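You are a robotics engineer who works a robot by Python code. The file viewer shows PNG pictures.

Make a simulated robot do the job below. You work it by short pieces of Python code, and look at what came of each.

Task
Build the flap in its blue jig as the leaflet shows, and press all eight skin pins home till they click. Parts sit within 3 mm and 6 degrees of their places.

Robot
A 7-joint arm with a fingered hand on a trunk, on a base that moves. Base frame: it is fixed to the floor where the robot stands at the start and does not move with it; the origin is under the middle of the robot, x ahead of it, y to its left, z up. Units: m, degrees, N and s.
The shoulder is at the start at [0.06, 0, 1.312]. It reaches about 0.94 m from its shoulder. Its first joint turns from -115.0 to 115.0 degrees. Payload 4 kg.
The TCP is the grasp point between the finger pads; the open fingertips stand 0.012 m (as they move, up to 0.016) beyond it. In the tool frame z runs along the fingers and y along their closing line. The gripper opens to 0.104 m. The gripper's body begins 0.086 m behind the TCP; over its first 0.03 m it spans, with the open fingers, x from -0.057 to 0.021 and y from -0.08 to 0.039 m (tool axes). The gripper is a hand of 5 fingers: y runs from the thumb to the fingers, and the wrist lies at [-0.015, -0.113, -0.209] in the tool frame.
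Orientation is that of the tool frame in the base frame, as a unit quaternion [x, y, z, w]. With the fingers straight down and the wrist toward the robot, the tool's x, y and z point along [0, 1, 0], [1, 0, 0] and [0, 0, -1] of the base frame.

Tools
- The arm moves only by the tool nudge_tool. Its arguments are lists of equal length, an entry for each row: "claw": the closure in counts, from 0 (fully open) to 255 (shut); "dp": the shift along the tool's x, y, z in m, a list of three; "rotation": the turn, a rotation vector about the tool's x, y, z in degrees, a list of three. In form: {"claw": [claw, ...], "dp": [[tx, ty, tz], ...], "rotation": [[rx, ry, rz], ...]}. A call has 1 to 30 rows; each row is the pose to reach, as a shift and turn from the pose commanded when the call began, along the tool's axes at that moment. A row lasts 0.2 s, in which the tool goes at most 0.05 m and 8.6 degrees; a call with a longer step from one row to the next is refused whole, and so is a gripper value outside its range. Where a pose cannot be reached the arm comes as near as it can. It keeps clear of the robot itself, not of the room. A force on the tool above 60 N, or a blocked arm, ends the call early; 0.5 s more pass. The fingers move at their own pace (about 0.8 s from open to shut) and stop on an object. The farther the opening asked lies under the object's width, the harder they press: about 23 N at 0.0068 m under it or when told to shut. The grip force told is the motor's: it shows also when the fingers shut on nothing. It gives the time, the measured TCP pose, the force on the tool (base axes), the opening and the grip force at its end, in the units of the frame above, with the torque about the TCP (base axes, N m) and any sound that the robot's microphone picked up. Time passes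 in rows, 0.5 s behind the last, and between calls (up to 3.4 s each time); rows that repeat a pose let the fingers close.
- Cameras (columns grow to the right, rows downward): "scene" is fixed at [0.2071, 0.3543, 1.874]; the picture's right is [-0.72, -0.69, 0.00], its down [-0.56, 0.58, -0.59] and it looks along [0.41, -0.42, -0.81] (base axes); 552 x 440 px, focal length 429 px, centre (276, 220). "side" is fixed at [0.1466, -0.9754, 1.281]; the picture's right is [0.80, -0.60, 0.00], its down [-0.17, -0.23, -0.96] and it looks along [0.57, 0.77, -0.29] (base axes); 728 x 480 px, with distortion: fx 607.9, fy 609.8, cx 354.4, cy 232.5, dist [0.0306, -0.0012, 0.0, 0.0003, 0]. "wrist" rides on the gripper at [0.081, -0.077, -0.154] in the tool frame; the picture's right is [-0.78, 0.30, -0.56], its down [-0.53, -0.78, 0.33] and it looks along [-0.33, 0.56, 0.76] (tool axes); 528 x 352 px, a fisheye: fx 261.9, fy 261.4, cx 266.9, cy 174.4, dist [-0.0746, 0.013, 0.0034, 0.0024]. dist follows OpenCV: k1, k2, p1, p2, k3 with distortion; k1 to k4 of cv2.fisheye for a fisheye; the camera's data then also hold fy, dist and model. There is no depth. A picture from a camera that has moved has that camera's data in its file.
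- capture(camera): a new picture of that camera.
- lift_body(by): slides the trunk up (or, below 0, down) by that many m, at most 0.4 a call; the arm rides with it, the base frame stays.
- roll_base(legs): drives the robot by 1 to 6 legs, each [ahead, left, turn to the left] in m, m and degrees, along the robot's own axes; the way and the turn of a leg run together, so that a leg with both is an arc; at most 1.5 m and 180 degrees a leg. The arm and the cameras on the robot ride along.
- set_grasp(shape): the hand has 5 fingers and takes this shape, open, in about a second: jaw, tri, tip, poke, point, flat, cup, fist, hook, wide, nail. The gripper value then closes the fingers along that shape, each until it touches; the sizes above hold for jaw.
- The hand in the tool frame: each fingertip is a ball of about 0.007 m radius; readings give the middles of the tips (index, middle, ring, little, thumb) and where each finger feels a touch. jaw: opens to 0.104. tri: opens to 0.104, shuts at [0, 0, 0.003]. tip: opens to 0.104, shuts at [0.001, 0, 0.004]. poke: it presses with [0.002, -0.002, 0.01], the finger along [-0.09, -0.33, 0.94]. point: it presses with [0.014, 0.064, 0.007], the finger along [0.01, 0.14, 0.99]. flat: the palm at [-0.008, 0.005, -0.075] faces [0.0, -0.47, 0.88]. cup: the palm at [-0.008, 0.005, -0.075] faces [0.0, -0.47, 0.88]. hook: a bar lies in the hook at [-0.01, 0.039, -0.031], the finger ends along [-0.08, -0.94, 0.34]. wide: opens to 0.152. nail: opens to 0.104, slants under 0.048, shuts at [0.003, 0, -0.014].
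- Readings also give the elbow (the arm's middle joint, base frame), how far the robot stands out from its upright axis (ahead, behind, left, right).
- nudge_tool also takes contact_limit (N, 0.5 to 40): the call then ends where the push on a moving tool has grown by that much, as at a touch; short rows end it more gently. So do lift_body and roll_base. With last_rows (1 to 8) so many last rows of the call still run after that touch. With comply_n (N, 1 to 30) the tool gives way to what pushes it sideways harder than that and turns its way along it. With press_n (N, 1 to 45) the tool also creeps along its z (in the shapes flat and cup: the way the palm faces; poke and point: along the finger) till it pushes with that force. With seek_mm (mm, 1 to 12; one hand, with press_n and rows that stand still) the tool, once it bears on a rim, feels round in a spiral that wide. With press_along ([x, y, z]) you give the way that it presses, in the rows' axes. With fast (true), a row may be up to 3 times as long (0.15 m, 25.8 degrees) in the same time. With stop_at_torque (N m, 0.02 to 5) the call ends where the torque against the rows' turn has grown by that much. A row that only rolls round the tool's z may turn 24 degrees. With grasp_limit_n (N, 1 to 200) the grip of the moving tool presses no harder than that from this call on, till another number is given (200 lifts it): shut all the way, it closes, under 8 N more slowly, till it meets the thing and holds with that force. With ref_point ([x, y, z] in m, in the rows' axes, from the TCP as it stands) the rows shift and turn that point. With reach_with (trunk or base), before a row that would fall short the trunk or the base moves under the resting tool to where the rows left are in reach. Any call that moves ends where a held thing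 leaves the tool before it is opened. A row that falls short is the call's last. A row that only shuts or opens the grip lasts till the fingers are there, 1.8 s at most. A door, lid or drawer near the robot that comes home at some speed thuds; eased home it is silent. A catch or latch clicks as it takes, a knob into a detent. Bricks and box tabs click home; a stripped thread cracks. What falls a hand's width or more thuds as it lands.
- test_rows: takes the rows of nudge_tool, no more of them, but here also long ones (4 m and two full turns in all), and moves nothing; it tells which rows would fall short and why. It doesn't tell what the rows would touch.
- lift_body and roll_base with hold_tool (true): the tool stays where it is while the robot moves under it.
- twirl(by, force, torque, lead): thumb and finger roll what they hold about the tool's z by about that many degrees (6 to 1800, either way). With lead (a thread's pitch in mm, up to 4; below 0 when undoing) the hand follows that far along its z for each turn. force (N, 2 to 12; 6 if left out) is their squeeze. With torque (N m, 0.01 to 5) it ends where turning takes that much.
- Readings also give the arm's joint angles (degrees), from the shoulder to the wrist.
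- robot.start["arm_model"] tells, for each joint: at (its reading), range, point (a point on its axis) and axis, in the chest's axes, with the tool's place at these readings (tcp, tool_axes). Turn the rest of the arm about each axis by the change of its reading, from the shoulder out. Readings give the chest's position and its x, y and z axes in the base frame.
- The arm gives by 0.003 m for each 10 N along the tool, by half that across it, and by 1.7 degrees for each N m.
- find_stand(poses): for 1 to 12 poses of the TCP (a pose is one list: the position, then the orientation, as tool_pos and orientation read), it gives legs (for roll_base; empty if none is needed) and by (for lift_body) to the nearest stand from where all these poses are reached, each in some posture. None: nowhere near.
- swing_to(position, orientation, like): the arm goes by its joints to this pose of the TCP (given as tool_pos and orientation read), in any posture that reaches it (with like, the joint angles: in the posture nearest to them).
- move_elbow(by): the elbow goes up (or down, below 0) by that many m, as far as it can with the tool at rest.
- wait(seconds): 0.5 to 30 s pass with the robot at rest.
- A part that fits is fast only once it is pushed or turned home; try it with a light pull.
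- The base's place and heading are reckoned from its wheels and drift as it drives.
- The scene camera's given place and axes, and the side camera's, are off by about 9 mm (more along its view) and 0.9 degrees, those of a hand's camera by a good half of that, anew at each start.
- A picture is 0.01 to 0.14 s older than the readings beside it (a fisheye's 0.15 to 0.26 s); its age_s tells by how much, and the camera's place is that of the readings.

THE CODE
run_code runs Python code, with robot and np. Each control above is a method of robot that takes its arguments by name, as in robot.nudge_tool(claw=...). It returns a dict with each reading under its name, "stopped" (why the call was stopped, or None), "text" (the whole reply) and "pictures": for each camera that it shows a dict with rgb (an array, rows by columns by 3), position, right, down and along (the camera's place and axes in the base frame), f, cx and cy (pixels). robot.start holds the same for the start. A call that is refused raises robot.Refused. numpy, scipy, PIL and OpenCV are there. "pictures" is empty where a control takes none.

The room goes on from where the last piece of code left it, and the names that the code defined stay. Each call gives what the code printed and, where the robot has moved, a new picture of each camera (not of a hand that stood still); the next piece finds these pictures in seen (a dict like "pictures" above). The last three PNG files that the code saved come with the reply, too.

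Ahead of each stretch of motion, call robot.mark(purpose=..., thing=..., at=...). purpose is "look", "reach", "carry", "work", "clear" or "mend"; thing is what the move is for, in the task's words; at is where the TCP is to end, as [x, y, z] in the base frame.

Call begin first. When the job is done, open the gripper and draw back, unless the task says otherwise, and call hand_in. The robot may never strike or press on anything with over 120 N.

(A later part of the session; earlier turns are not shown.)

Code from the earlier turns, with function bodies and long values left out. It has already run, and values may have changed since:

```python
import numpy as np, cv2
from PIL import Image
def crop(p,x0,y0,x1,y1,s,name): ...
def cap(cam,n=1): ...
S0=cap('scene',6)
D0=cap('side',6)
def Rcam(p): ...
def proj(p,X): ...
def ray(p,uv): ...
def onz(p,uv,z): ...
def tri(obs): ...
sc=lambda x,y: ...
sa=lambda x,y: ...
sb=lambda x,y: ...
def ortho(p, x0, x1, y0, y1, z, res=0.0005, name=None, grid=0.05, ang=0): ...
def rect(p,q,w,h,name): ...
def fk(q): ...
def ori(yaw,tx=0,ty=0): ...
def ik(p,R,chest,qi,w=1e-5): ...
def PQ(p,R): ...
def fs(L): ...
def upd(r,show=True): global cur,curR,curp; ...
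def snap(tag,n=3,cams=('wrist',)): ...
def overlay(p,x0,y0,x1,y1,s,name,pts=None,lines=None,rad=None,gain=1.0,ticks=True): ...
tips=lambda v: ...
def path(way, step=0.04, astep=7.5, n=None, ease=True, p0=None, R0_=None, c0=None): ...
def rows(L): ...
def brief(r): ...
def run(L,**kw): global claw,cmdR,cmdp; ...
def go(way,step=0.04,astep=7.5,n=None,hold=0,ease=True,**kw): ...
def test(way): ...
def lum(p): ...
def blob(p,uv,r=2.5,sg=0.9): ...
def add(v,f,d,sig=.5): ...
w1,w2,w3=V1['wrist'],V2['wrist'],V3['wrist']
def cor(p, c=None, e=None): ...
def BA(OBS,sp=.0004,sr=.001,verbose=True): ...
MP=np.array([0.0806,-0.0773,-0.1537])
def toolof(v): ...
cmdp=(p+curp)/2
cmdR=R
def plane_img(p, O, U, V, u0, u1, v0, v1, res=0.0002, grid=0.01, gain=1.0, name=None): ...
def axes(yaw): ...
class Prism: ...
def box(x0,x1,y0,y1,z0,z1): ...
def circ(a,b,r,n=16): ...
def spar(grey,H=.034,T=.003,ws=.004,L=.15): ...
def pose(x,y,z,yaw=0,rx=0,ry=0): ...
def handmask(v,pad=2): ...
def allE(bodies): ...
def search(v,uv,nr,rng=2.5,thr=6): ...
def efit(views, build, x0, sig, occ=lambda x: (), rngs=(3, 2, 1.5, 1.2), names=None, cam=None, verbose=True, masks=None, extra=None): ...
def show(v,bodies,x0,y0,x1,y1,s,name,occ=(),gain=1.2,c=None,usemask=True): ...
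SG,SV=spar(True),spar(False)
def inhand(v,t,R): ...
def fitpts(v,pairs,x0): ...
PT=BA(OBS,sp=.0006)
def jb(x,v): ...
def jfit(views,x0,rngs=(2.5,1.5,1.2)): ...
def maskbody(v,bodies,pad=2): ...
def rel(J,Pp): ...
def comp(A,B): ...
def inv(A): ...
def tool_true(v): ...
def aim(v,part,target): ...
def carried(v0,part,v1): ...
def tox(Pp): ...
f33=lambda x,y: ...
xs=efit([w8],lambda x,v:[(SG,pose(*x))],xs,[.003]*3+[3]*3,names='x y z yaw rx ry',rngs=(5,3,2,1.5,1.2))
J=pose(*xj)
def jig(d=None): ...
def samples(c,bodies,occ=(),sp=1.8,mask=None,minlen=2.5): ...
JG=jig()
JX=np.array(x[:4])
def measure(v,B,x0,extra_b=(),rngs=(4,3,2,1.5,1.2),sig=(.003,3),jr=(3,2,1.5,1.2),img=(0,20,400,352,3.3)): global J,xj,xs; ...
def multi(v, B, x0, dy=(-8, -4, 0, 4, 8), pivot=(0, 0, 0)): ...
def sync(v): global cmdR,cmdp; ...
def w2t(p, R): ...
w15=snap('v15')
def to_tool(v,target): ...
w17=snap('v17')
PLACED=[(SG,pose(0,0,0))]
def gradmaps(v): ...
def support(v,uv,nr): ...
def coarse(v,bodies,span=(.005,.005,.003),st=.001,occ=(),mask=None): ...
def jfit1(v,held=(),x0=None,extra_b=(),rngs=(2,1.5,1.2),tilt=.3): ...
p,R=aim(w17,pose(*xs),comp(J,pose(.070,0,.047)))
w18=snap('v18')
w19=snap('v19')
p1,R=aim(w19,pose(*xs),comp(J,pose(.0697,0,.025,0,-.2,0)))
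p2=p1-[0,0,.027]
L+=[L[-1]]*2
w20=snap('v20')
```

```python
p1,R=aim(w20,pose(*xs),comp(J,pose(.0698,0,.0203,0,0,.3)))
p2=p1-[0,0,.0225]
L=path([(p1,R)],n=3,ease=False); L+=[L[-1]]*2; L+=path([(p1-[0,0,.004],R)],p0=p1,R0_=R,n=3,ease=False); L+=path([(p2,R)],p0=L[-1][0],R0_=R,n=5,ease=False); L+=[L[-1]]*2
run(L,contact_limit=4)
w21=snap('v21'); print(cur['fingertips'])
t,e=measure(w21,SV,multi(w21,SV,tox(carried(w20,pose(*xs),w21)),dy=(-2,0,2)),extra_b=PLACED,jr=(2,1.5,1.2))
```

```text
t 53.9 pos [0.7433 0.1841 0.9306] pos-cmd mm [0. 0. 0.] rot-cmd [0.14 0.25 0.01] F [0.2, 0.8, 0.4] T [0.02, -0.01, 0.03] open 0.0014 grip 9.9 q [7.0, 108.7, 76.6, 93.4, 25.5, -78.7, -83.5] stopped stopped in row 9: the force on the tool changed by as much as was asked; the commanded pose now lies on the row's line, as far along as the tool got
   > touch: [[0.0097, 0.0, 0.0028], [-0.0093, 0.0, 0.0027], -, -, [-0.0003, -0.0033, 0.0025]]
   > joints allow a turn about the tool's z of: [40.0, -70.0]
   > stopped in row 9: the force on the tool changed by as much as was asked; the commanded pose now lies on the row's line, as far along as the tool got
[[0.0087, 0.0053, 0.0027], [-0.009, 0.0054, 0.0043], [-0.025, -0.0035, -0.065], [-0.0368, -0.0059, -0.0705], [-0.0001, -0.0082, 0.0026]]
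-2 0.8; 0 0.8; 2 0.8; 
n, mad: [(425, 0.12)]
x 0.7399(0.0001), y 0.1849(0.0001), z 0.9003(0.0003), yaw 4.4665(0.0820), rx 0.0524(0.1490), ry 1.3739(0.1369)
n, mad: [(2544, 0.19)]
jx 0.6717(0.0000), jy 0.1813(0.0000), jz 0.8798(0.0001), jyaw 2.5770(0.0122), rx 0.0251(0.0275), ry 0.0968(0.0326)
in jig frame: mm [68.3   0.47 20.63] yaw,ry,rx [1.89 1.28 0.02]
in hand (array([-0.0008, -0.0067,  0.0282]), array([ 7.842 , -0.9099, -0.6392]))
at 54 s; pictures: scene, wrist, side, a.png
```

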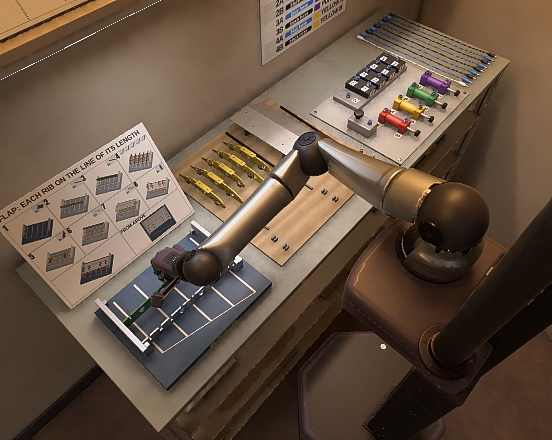

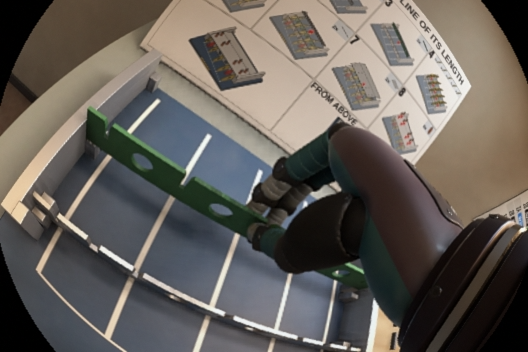

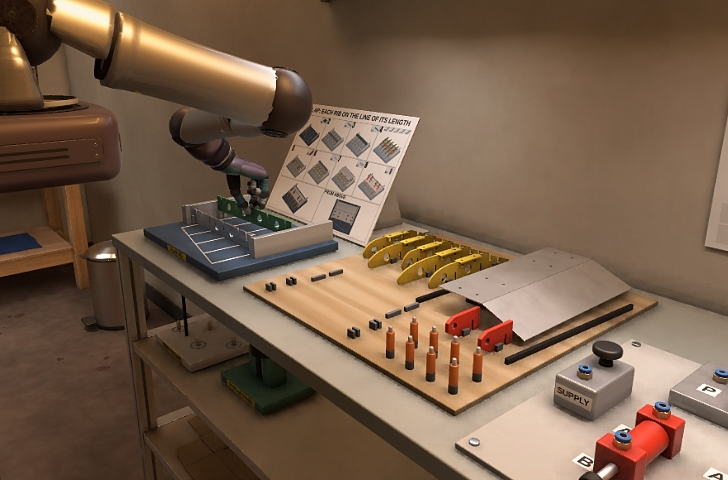

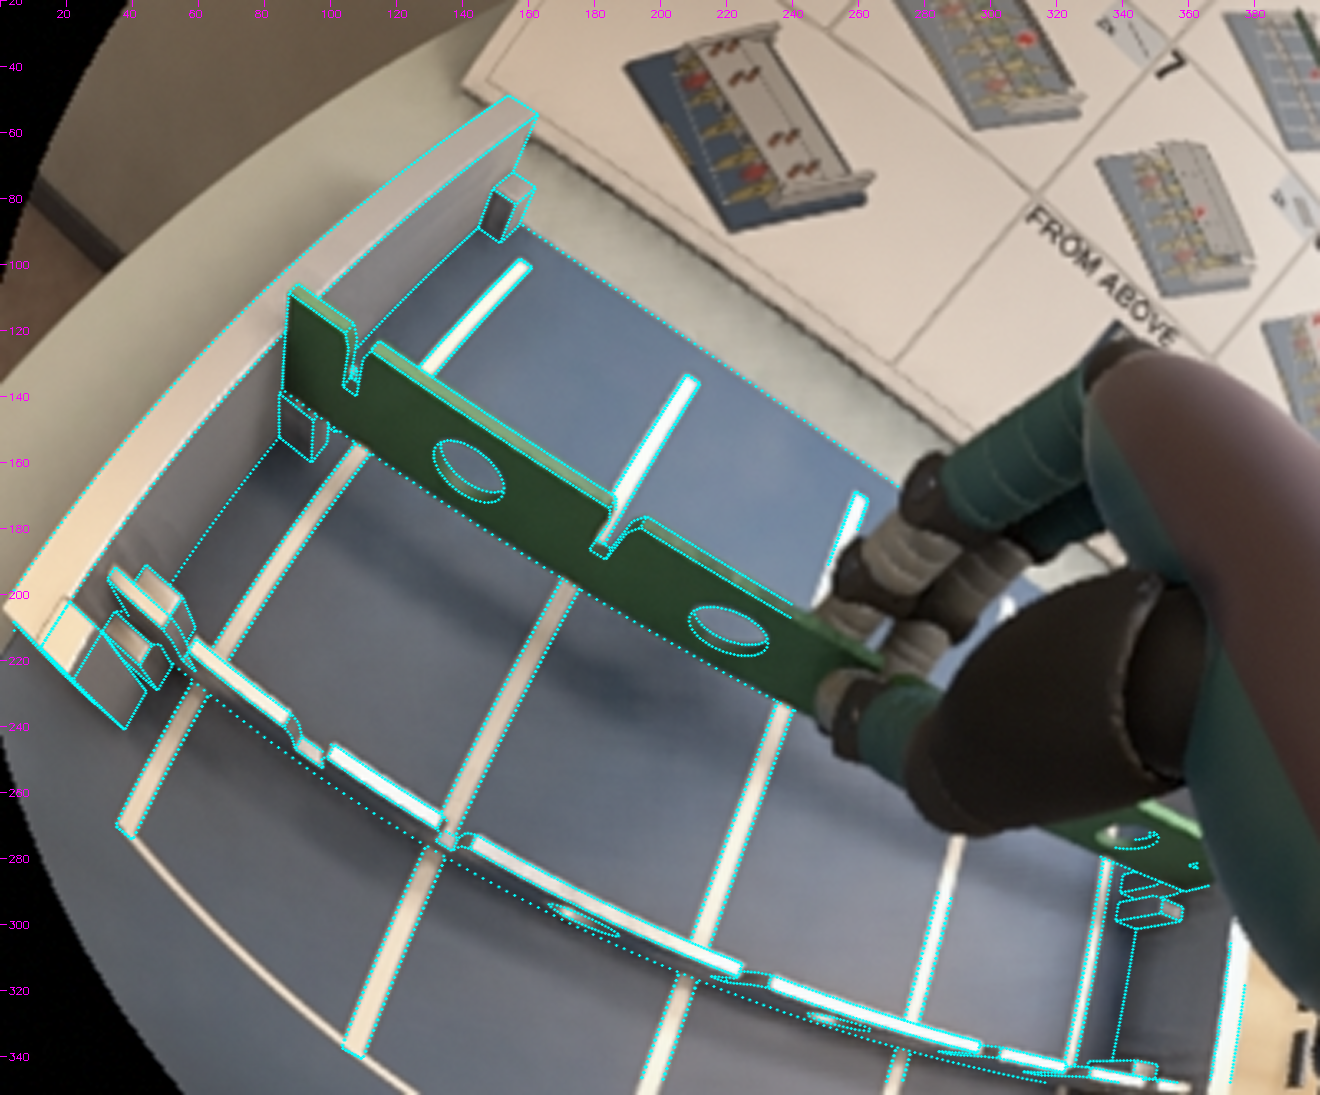

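```python
robot.mark(purpose='mend',thing='green rear spar',at=[0.7445,0.184,0.934])
go([(cmdp+[.001,-.0003,.0035],None)],n=2,hold=3,ease=False)
w22=snap('v22'); print(cur['fingertips'])
t,e=measure(w22,SV,multi(w22,SV,tox(carried(w21,pose(*xs),w22)),dy=(-2,0,2)),extra_b=PLACED,jr=(2,1.5,1.2))
```

```text
t 54.9 pos [0.744  0.1841 0.9325] pos-cmd mm [-0.3  0.3 -1.6] rot-cmd [ 0.07  0.33 -0.15] F [-0.4, 0.1, 0.0] T [0.02, 0.01, 0.0] open 0.0013 grip 10.1 q [7.1, 108.3, 76.8, 93.8, 25.9, -78.9, -83.5] stopped None
   > mean force: [-0.04, 0.15, -0.74]
   > touch: [[0.009, 0.0013, 0.003], [-0.0095, -0.0003, 0.0035], -, -, [-0.0001, -0.0027, 0.0029]]
   > joints allow a turn about the tool's z of: [50.0, -60.0]
[[0.0087, 0.0053, 0.0027], [-0.009, 0.0054, 0.0043], [-0.025, -0.0035, -0.065], [-0.0368, -0.0059, -0.0705], [-0.0001, -0.0082, 0.0026]]
-2 0.79; 0 0.79; 2 0.79; 
n, mad: [(432, 0.12)]
x 0.7413(0.0001), y 0.1842(0.0001), z 0.9045(0.0003), yaw 3.0348(0.0720), rx 0.3121(0.1385), ry -0.4199(0.1356)
n, mad: [(2538, 0.18)]
jx 0.6727(0.0000), jy 0.1808(0.0000), jz 0.8807(0.0001), jyaw 2.5251(0.0123), rx -0.0382(0.0278), ry 0.0432(0.0332)
in jig frame: mm [68.66  0.42 23.78] yaw,ry,rx [ 0.51 -0.46  0.35]
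in hand (array([-0.0005, -0.006 ,  0.0287]), array([ 6.0687, -0.6911,  0.7008]))
at 55 s; pictures: scene, wrist, side, a.png
```

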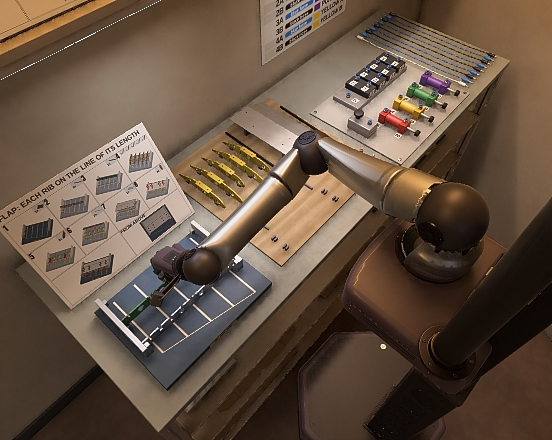

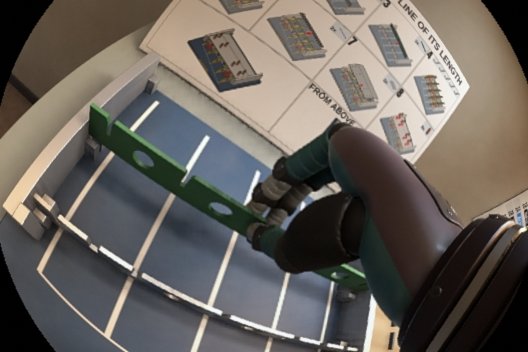

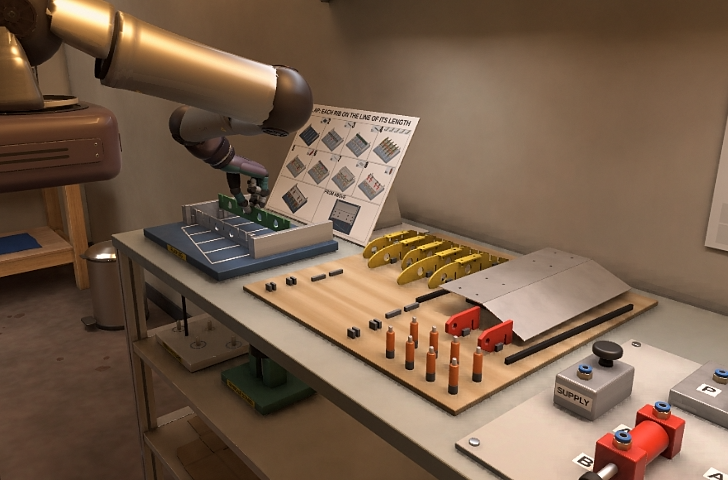

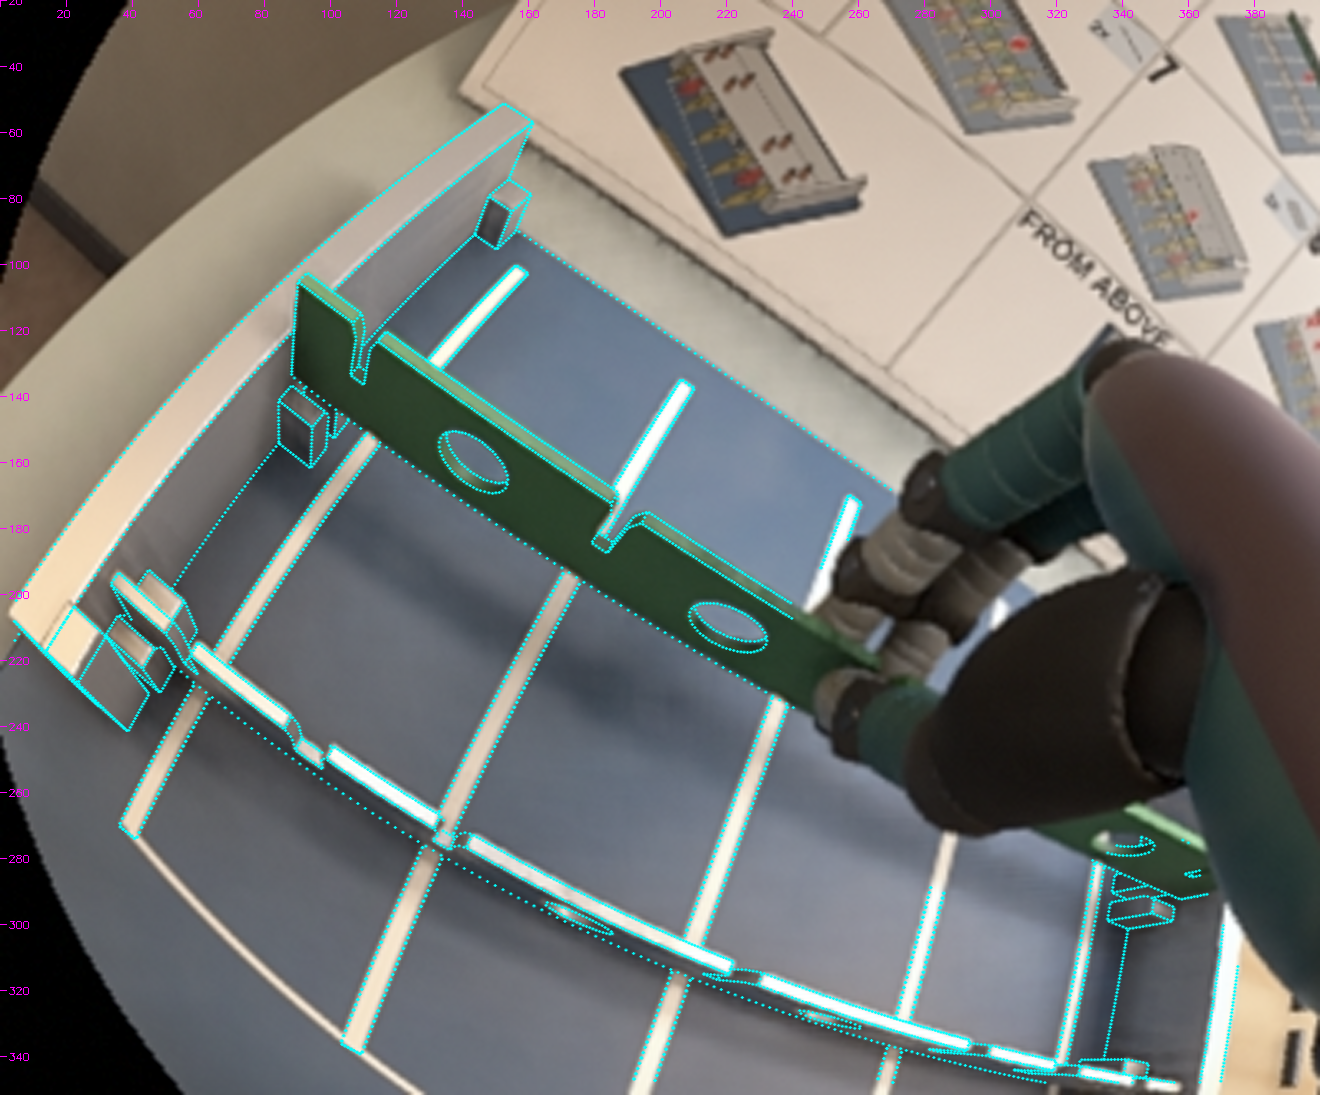

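```python
robot.mark(purpose='carry',thing='green rear spar',at=[0.745,0.184,0.909])
p1,R=aim(w22,pose(*xs),comp(J,pose(.0700,.0002,.0235,.15,.35,-.46)))
p2=p1-[0,0,.0255]
L=path([(p1,R)],n=2,ease=False); L+=[L[-1]]; L+=path([(p1-[0,0,.006],R)],p0=p1,R0_=R,n=3,ease=False); L+=path([(p2,R)],p0=L[-1][0],R0_=R,n=5,ease=False); L+=[L[-1]]*2
run(L,contact_limit=4)
w23=snap('v23'); print(cur['fingertips'])
t,e=measure(w23,SV,multi(w23,SV,tox(carried(w22,pose(*xs),w23)),dy=(0,)),extra_b=PLACED,jr=(2,1.5,1.2))
```

```text
t 57.9 pos [0.7452 0.1837 0.9089] pos-cmd mm [0. 0. 0.] rot-cmd [-0.07  0.32 -0.13] F [-0.9, -1.0, 1.1] T [-0.01, 0.02, -0.03] open 0.0013 grip 10.3 q [6.3, 109.7, 74.7, 91.1, 24.5, -76.9, -81.9] stopped stopped in row 13: the force on the tool changed by as much as was asked; the commanded pose now lies on the row's line, as far along as the tool got
   > mean force: [-0.71, -1.59, 3.87]
   > touch: [[0.0086, 0.0016, 0.0032], [-0.0096, 0.0014, 0.0036], -, -, [0.0001, -0.0035, 0.0027]]
   > joints allow a turn about the tool's z of: [30.0, -70.0]
   > stopped in row 13: the force on the tool changed by as much as was asked; the commanded pose now lies on the row's line, as far along as the tool got
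[[0.0087, 0.0053, 0.0027], [-0.009, 0.0054, 0.0043], [-0.025, -0.0035, -0.065], [-0.0368, -0.0059, -0.0705], [-0.0001, -0.0082, 0.0026]]
0 0.74; 
n, mad: [(417, 0.12)]
x 0.7410(0.0002), y 0.1844(0.0001), z 0.8811(0.0004), yaw 2.4081(0.1003), rx 0.0850(0.1796), ry 1.1119(0.1493)
n, mad: [(2532, 0.21)]
jx 0.6711(0.0000), jy 0.1814(0.0000), jz 0.8804(0.0000), jyaw 2.5188(0.0116), rx 0.0994(0.0268), ry -0.0054(0.0296)
in jig frame: mm [69.9  -0.13  0.69] yaw,ry,rx [-0.11  1.12 -0.01]
in hand (array([-0.0006, -0.0069,  0.0282]), array([ 7.6078, -0.9663,  0.8622]))
at 58 s; pictures: scene, wrist, side, a.png
```

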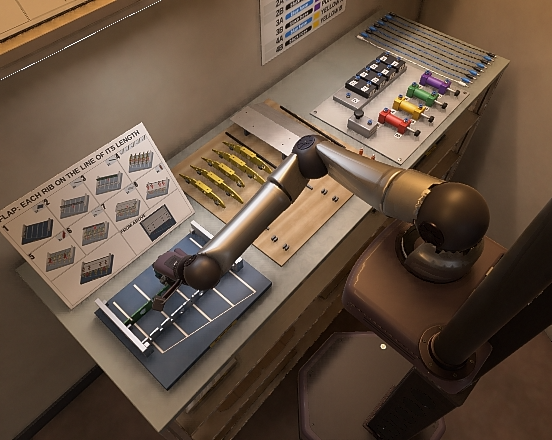

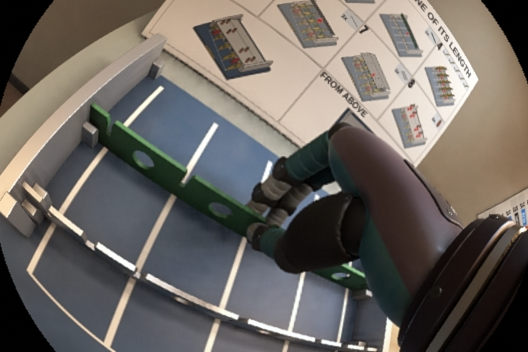

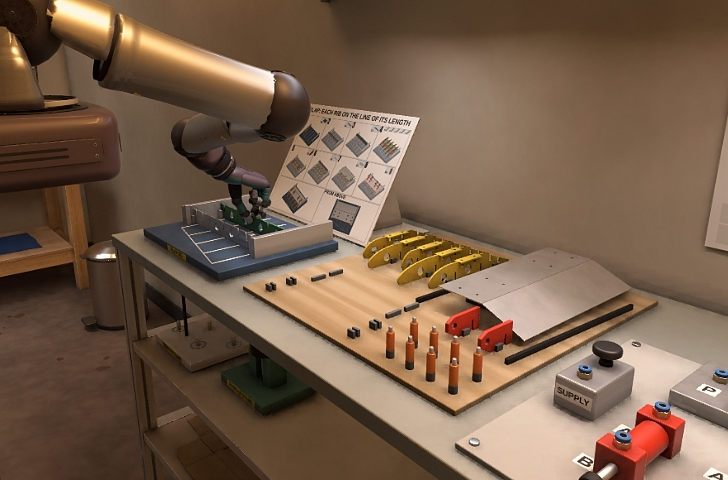

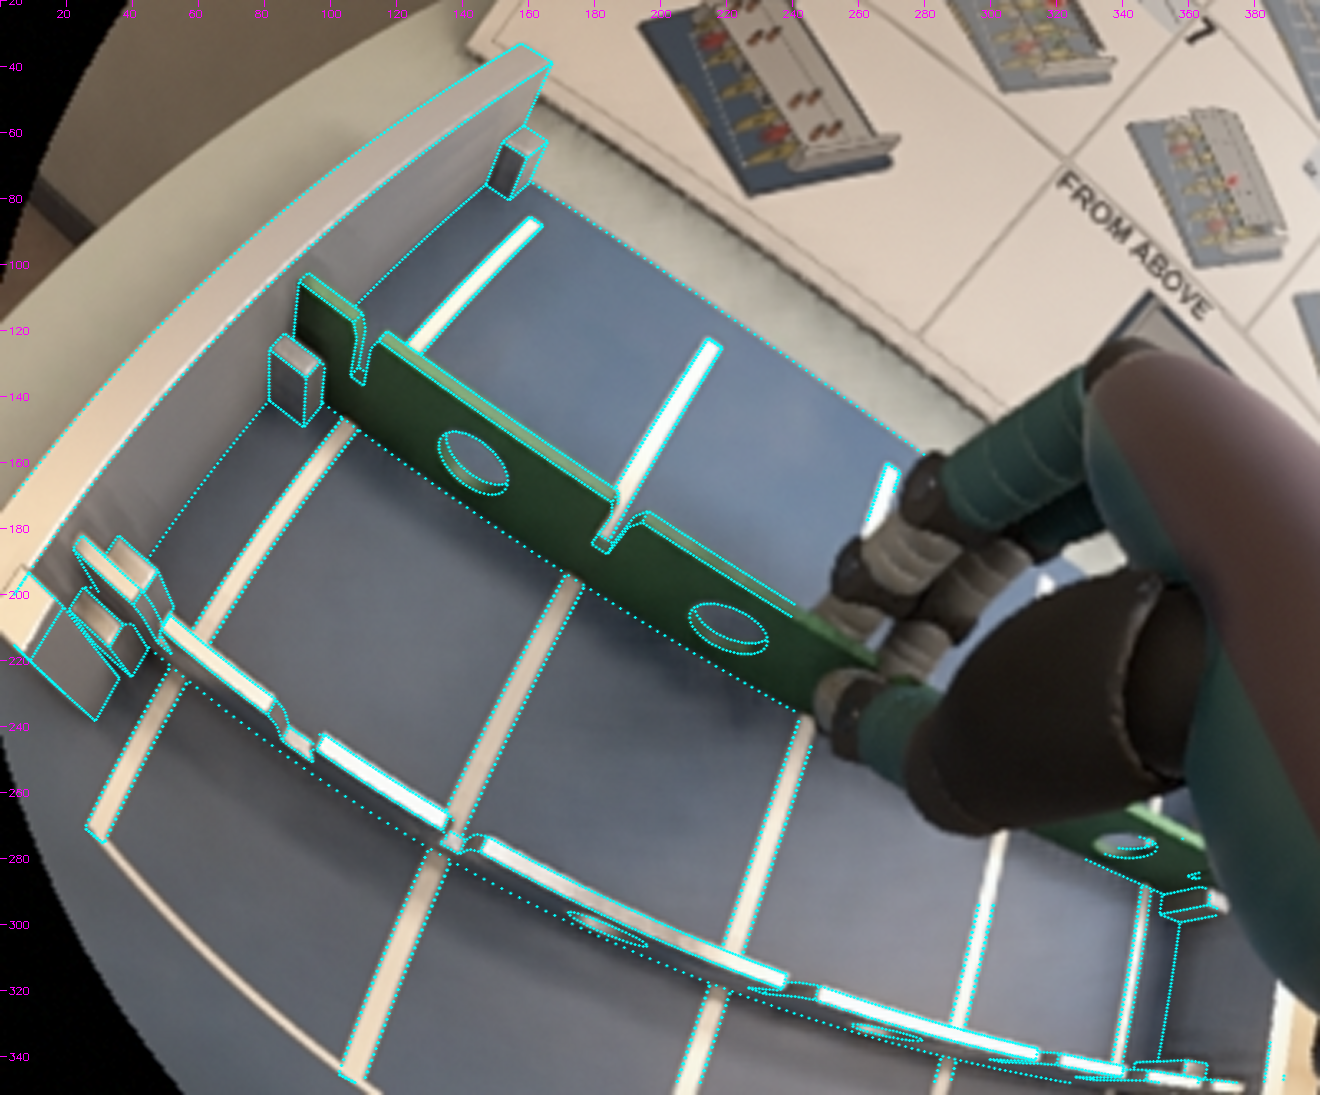

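```python
print(cur['clock'],cur['tool_pos'],cur['grip_force'])
for k in 'abcde': print(k,PT[k+'_f'],PT[k+'_b'])
ex,ey,ez=axes(2.4)
def ribO(k): m=(PT[k+'_f']+PT[k+'_b'])/2; return np.array([m[0],m[1],.868])-.035*ex
ims=[plane_img(cor(v),ribO(k),ex,ez,-.10,.17,-.01,.05,.0002,gain=1.3) for v,k in ((D0,'e'),(D0,'d'),(S0,'a'),(w1,'b'),(w15,'d'))]
Image.fromarray(np.vstack(ims)).save('a.png')
overlay(w15,190,0,370,140,7.5,'b.png',gain=1.2)
overlay(D0,355,222,520,295,8,'c.png',gain=1.2)
```

```text
57.9 [0.7452, 0.1837, 0.9089] 10.3
a [ 0.9151 -0.0812  0.9052] [ 0.9484 -0.0771  0.9035]
b [ 0.9179 -0.1285  0.904 ] [ 0.9509 -0.1268  0.9046]
c [ 0.918  -0.1765  0.9052] [ 0.9527 -0.1748  0.9037]
d [ 0.9196 -0.2248  0.9054] [ 0.9531 -0.2222  0.9049]
e [ 0.9222 -0.272   0.905 ] [ 0.9572 -0.2707  0.903 ]
at 58 s; pictures: a.png, b.png, c.png
```

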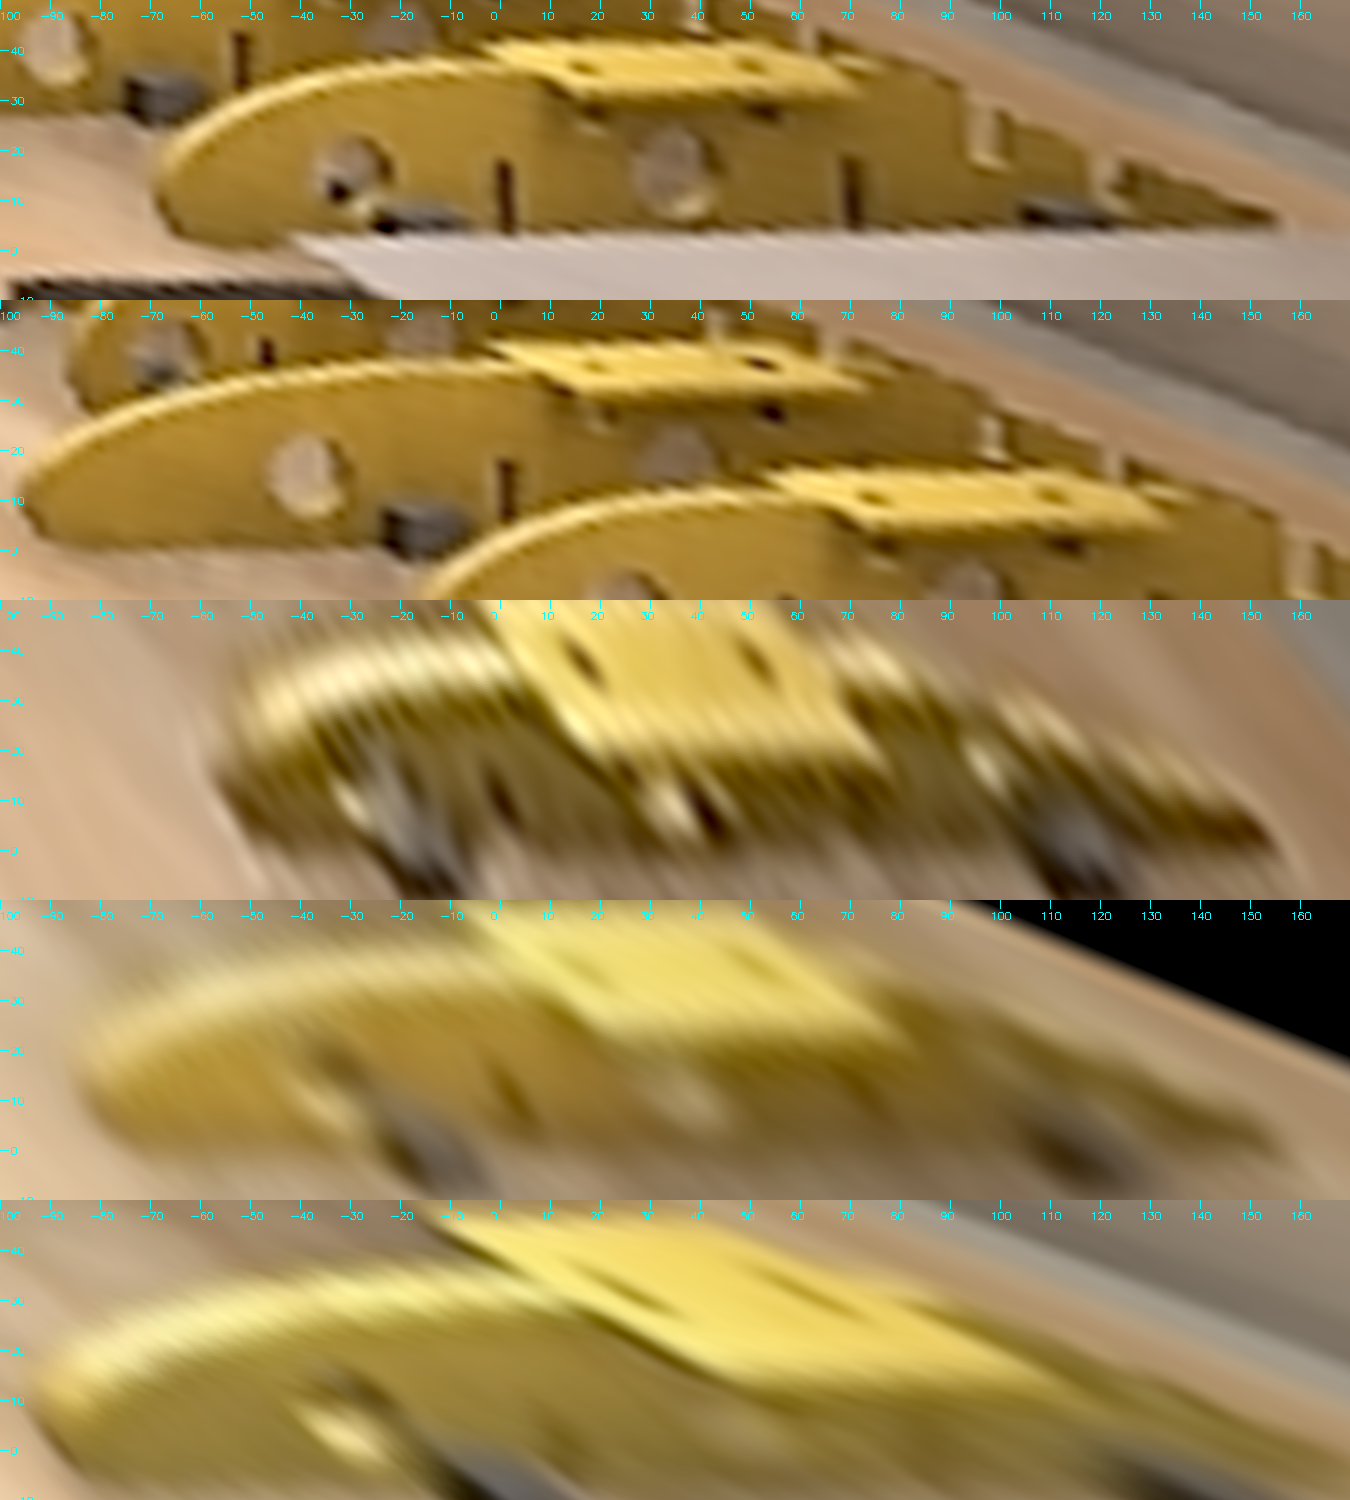

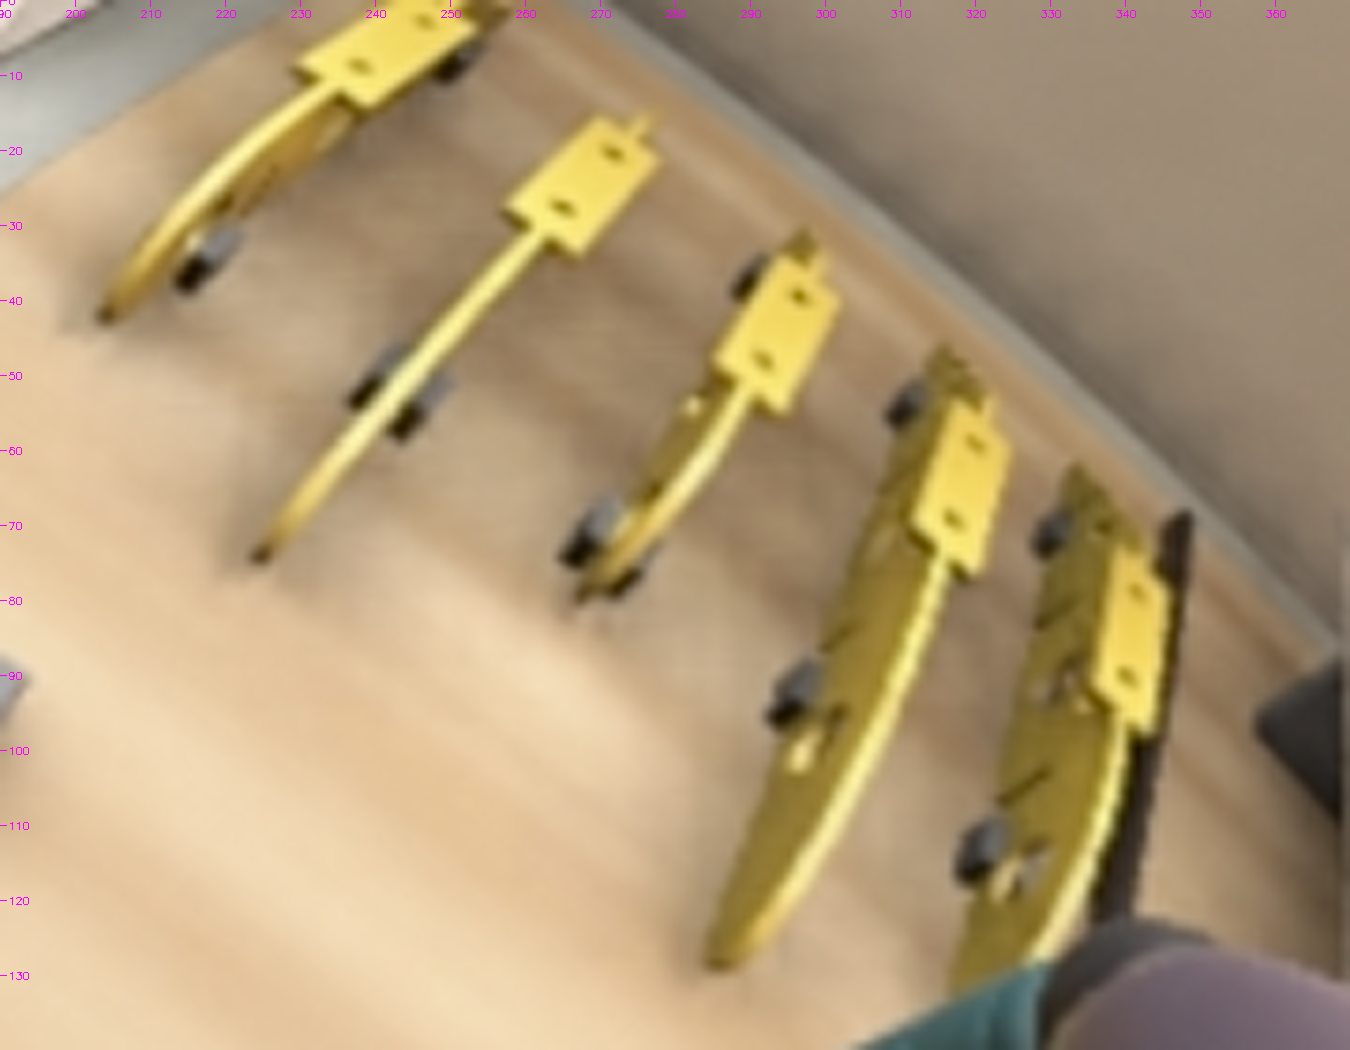

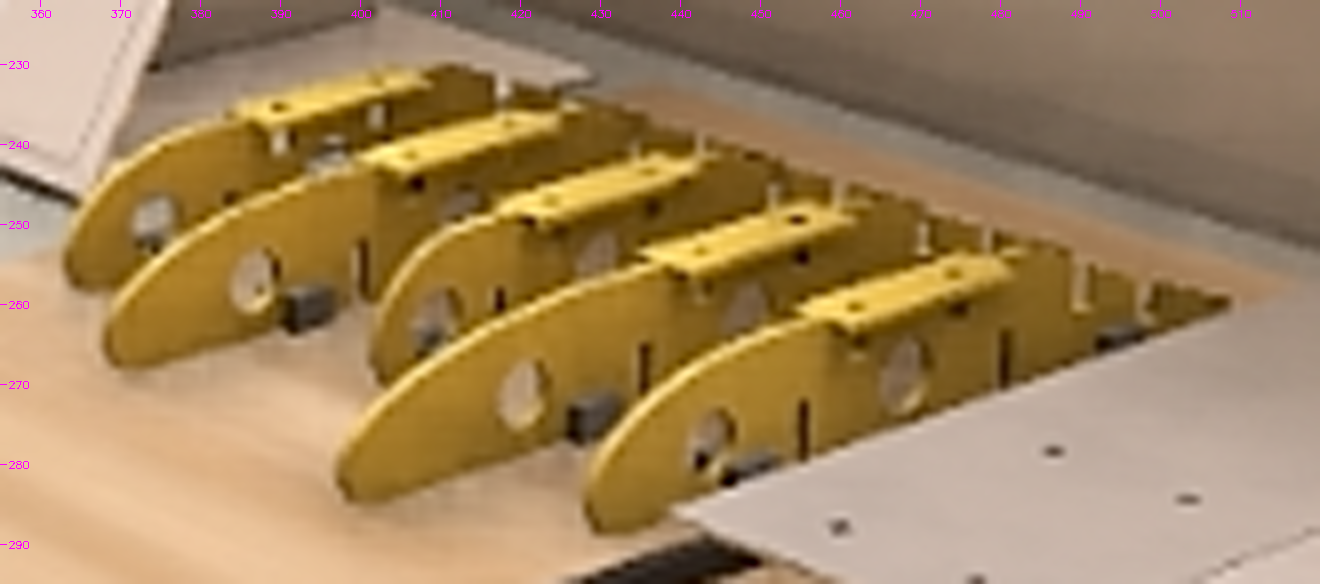

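```python
RD_=dict(H=.036,T=.003,f0=.006,f1=.064,fw=.009,ft=.002,xk=.078,xt=.155,zt=.005,n1=.097,n2=.122,nw=.0035,z1=.018,z2=.009,sd=.0175,hz=.016,hr=.008,nz=.010)
LN=dict(c=.0412,a=.0551,e=.069,b=.0829,d=.0968); STA=dict(c=.13,a=.065,e=0,b=-.065,d=-.13)
def rib(k,d=None):
    g=type('o',(),d or RD_); Ln=LN[k]; top=lambda x:g.H+(g.zt-g.H)*(x-g.xk)/(g.xt-g.xk)
    Pp=[(-Ln+.004,.002),(-Ln+.012,0)]
    for u in (0,.07): Pp+=[(u-.0035,0),(u-.002,.004),(u-.002,g.sd),(u+.002,g.sd),(u+.002,.004),(u+.0035,0)]
    Pp+=[(g.xt,0),(g.xt,g.zt)]
    for u,z in ((g.n2,g.z2),(g.n1,g.z1)): Pp+=[(u+g.nw,top(u+g.nw)),(u+g.nw,z),(u-g.nw,z),(u-g.nw,top(u-g.nw))]
    Pp+=[(g.xk,g.H),(g.f1,g.H),(g.f1,g.H-g.ft),(g.f0,g.H-g.ft),(g.f0,g.H)]
    for a in np.linspace(0,90,9): Pp.append((-Ln*np.sin(np.radians(a)),g.nz+(g.H-g.nz)*np.cos(np.radians(a))))
    web=Prism(Pp,(0,2),-g.T/2,g.T/2,[circ(.035,g.hz,g.hr,14),circ(-.42*Ln,.015,.007,14)])
    fl=Prism([(g.f0,-g.fw),(g.f1,-g.fw),(g.f1,g.fw),(g.f0,g.fw)],(0,1),g.H-g.ft,g.H)
    return [web,fl]
RIB={k:rib(k) for k in 'abcde'}
RX={}
for k in 'abcde':
    o=ribO(k); RX[k]=np.r_[o,2.4]
def rb(x,v): return [(RIB[k],pose(x[3*i],x[3*i+1],x[15],x[3*i+2])) for i,k in enumerate('abcde')]
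x0=np.r_[np.concatenate([RX[k][[0,1,3]] for k in 'abcde']),.868]
x=efit([w2,w3,w15,D0,S0],rb,x0,[.002,.002,.5]*5+[.002],rngs=(2,1.5,1.2))
for i,k in enumerate('abcde'): RX[k]=np.array([x[3*i],x[3*i+1],x[15],x[3*i+2]]); print(k,RX[k])
_=show(D0,rb(x,0),355,222,520,295,8,'a.png'); _=show(w3,rb(x,0),195,0,350,135,8,'b.png')
ch0=np.array(cur['chest position']); print(ch0)
for cz in (1.14,1.2):
  ch=np.r_[ch0[:2],cz]
  for k,ps in zip('cabde',(92.4,92.4,92.4,-87.6,-87.6)):
    for nm,pp in (('pick',comp(pose(*RX[k]),pose(.035,0,.038))[0]),('up',comp(pose(*RX[k]),pose(.035,0,.07))[0]),('put',comp(pose(*JX),pose(.035,STA[k],.05))[0])):
        R=ori(ps,-3); q,e=ik(w2t(pp,R),R,ch,np.array([10,70,0,50,0,50,-90. if ps>0 else 90])); wr=w2t(pp,R)+R@[-.015,-.113,-.209]
        print(cz,k,nm,np.round(q),round(e,4),round(np.linalg.norm(wr-ch-[.06,0,0]),3))
```

```text
n, mad: [(438, 0.35), (554, 0.42), (536, 0.61), (682, 0.3), (490, 0.23)]
a [ 0.8964 -0.0804  0.8691  2.3257]
b [ 0.8987 -0.1289  0.8691  2.2822]
c [ 0.9    -0.1772  0.8691  2.9343]
d [ 0.9016 -0.2251  0.8691  2.7346]
e [ 0.9038 -0.2729  0.8691  2.778 ]
[ 0.222  -0.1445  1.3071]
1.14 c pick [  15.   85.   20.   15.   18.   91. -106.] 0.0 0.693
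1.14 c up [  16.   82.   20.   16.   19.   92. -104.] 0.0 0.693
1.14 c put [-20.  57.  30.  75.  18.  31. -74.] 0.0 0.555
1.14 a pick [  11.   78.   22.   30.   18.   78. -102.] 0.0 0.675
1.14 a up [  11.   75.   22.   31.   18.   80. -100.] 0.0 0.674
1.14 a put [-10.  54.  33.  84.  19.  31. -81.] 0.0 0.52
1.14 b pick [  13.   81.   22.   25.   18.   84. -104.] 0.0 0.683
1.14 b up [  14.   78.   22.   25.   18.   85. -102.] 0.0 0.682
1.14 b put [ 10.  50.  38.  95.  20.  34. -94.] 0.0 0.471
1.14 d pick [-13.  69. -21.  50. -22.  65. 102.] 0.0 0.634
1.14 d up [-12.  66. -21.  50. -23.  68. 100.] 0.0 0.633
1.14 d put [-45.  49. -11.  85. -25.  73. 137.] 0.0 0.517
1.14 e pick [ -8.  69. -22.  50. -22.  63.  99.] 0.0 0.635
1.14 e up [ -8.  66. -21.  50. -23.  65.  97.] 0.0 0.634
1.14 e put [-53.  60. -10.  62. -19.  88. 139.] 0.0 0.602
1.2 c pick [  14.   94.   20.    7.   19.   91. -107.] 0.0 0.698
1.2 c up [  15.   89.   20.   13.   18.   90. -107.] 0.0 0.695
1.2 c put [-19.  64.  31.  74.  17.  27. -78.] 0.0 0.558
1.2 a pick [  10.   85.   22.   27.   18.   76. -104.] 0.0 0.68
1.2 a up [  10.   81.   22.   29.   18.   77. -103.] 0.0 0.677
1.2 a put [ -9.  62.  35.  83.  17.  25. -84.] 0.0 0.524
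1.2 b pick [  13.   88.   21.   21.   18.   82. -107.] 0.0 0.688
1.2 b up [  13.   84.   21.   24.   18.   82. -105.] 0.0 0.685
1.2 b put [ 10.  59.  39.  94.  16.  28. -95.] 0.0 0.476
1.2 d pick [-13.  76. -22.  48. -21.  62. 105.] 0.0 0.639
1.2 d up [-13.  72. -22.  49. -22.  64. 103.] 0.0 0.636
1.2 d put [-47.  56. -14.  84. -22.  67. 138.] 0.0 0.521
1.2 e pick [ -8.  76. -22.  48. -21.  60. 101.] 0.0 0.64
1.2 e up [ -8.  72. -22.  49. -22.  61. 100.] 0.0 0.636
1.2 e put [-54.  66. -11.  60. -18.  83. 141.] 0.0 0.605
at 58 s; pictures: a.png, b.png
```

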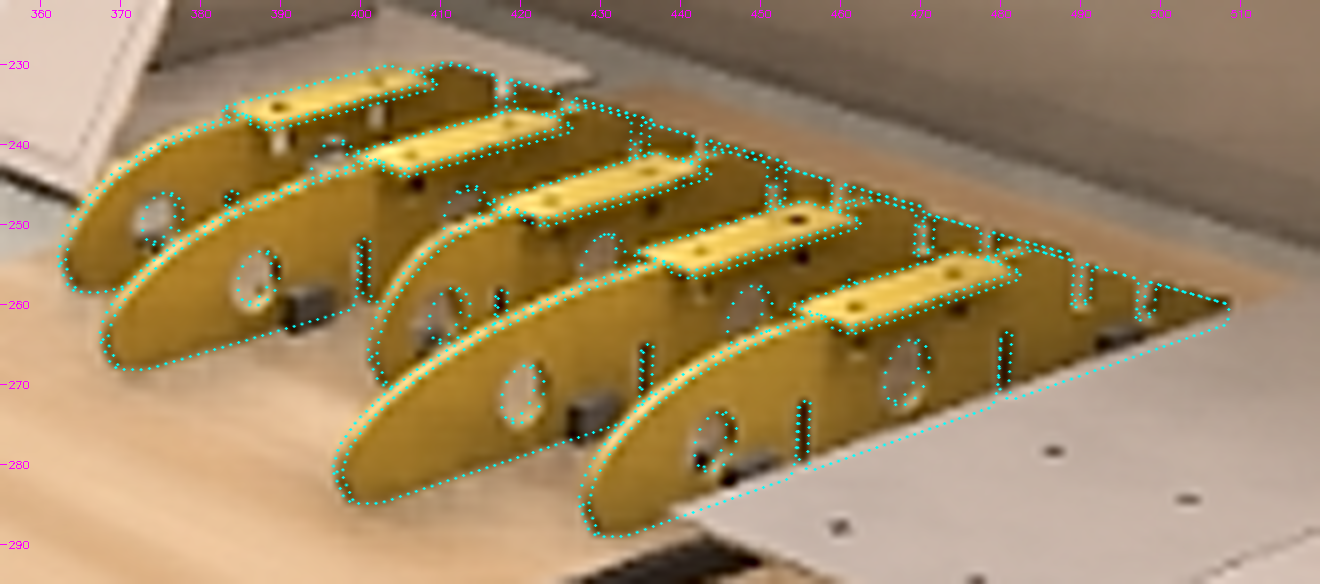

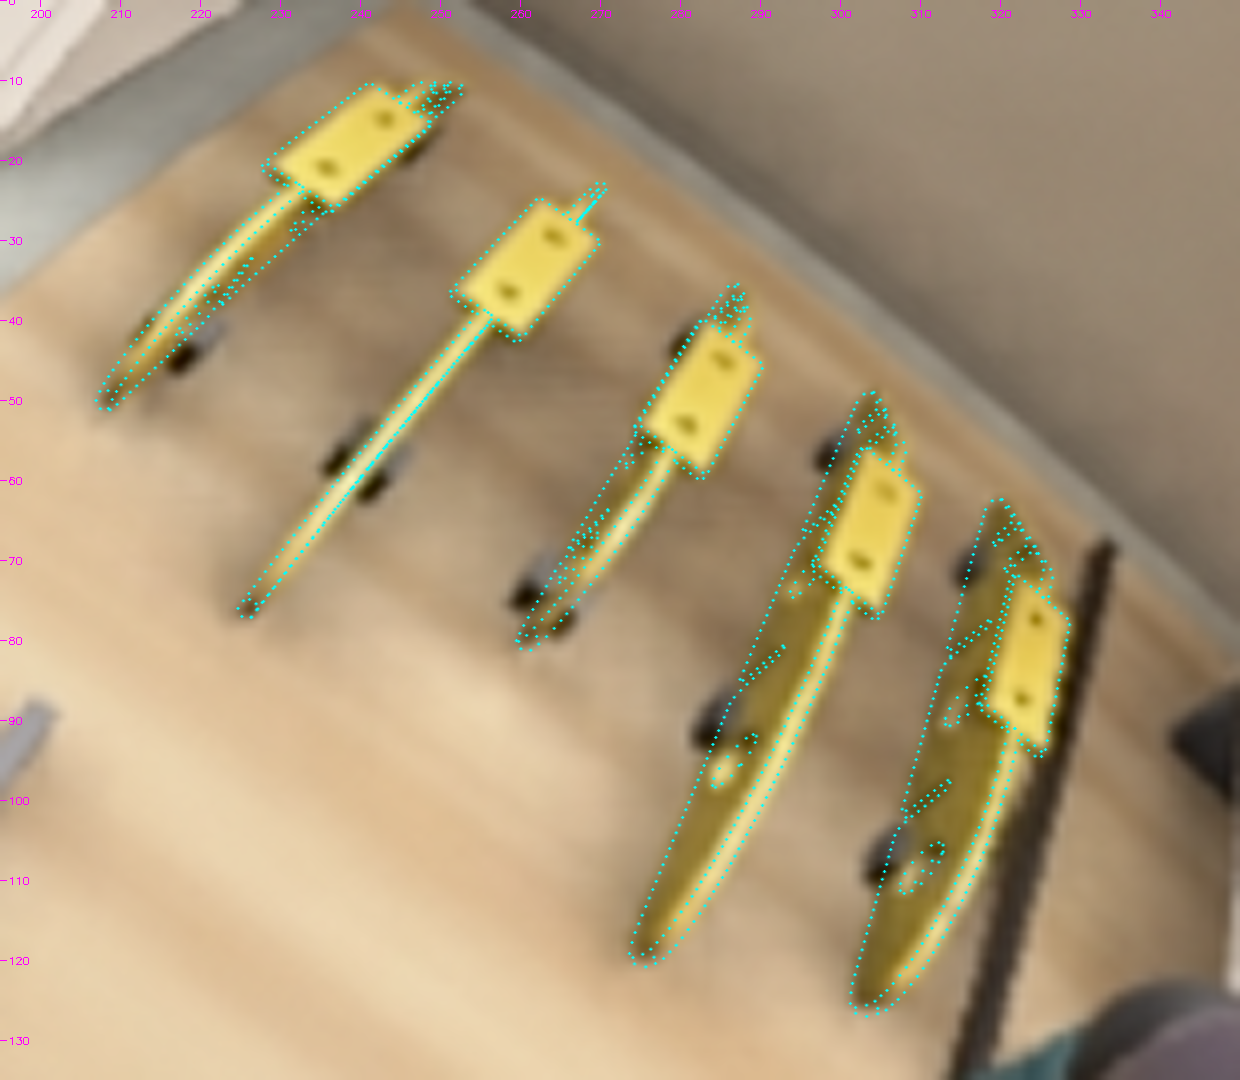

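```python
robot.mark(purpose='clear',thing='green rear spar',at=[0.745,0.15,0.99])
p0=cmdp.copy()
L=[(p0,cmdR,220),(p0+[0,0,.002],cmdR,195)]
L+=path([(p0+[0,0,.03],None,185),(p0+[0,-.03,.08],None,170)],p0=L[-1][0],c0=195,step=.03)
run(L+[L[-1]])
w24=snap('v24')
PLACED=[(SG,pose(0,0,0)),(SV,pose(.070,0,0))]
xj=jfit1(w24,extra_b=PLACED); J=pose(*xj)
def check(v,J,i,sig=(.0007,.0007,.001,.2,.3,1)):
    B,q=PLACED[i]; oth=[(JG,J)]+[(b,comp(J,a)) for k,(b,a) in enumerate(PLACED) if k!=i]
    x=efit([v],lambda x,v:[(B,comp(J,pose(*x)))],tox(q),sig,occ=lambda x:oth,rngs=(2,1.5,1.2),verbose=False); print(i,np.round(x[:3]*1e3,2),np.round(x[3:],2)); return x
for i in (0,1): check(w24,J,i)
ch=np.array(cur['chest position']); qa=np.array(cur['joint angles'])
Rr=ori(92.4,-3,-4); pt=np.array([.86,-.09,1.135])
qb,e=ik(pt,Rr,ch,np.array([10,65,15,60,18,60,-100.])); print(qa,qb,e)
for s in np.linspace(0,1,8):
    t,R,pts=fk(qa+(qb-qa)*s); print(t+ch,'cam',t+ch+R@MP,'elbow',pts[3]+ch)
```

```text
t 60.4 pos [0.7463 0.1561 0.9895] pos-cmd mm [1.1 2.4 0.6] rot-cmd [ 0.09  0.49 -0.28] F [-0.3, -0.2, 0.5] T [0.02, -0.01, 0.02] open 0.035 grip 0.1 q [12.1, 102.6, 79.5, 101.0, 31.4, -82.1, -85.6] stopped None
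   > joints allow a turn about the tool's z of: [240.0, -60.0]
n, mad: [(3024, 0.19)]
jx 0.6716(0.0000), jy 0.1790(0.0000), jz 0.8817(0.0001), jyaw 2.4756(0.0133), rx -0.0402(0.0354), ry 0.1017(0.0392)
0 [-0.29 -0.    0.67] [-0.09  0.02  0.02]
1 [69.95 -0.16  0.52] [-0.04  0.11  0.35]
[ 12.1 102.6  79.5 101.   31.4 -82.1 -85.6] [  19.1011   56.1691   22.8715   65.8314   23.7291   64.6025 -110.3593] 8.805946938039219e-07
[0.7466 0.158  0.9908] cam [0.6476 0.2303 1.1359] elbow [ 0.6171 -0.2153  1.2318]
[0.79   0.1729 0.9822] cam [0.6668 0.2157 1.1204] elbow [ 0.6222 -0.2226  1.2718]
[0.8272 0.1705 0.9808] cam [0.6889 0.1825 1.1105] elbow [ 0.6226 -0.229   1.3123]
[0.8568 0.1498 0.9876] cam [0.7129 0.1317 1.1103] elbow [ 0.6184 -0.2341  1.3527]
[0.8768 0.1108 1.004 ] cam [0.7366 0.0656 1.1241] elbow [ 0.6096 -0.2379  1.3925]
[0.8855 0.0551 1.0325] cam [ 0.7571 -0.0119  1.1555] elbow [ 0.5964 -0.24    1.4312]
[ 0.8806 -0.0137  1.0755] cam [ 0.7705 -0.0955  1.2069] elbow [ 0.5791 -0.2403  1.4682]
[ 0.86  -0.09   1.135] cam [ 0.7727 -0.1788  1.2785] elbow [ 0.5579 -0.2387  1.5031]
at 60 s; pictures: scene, wrist, side
```

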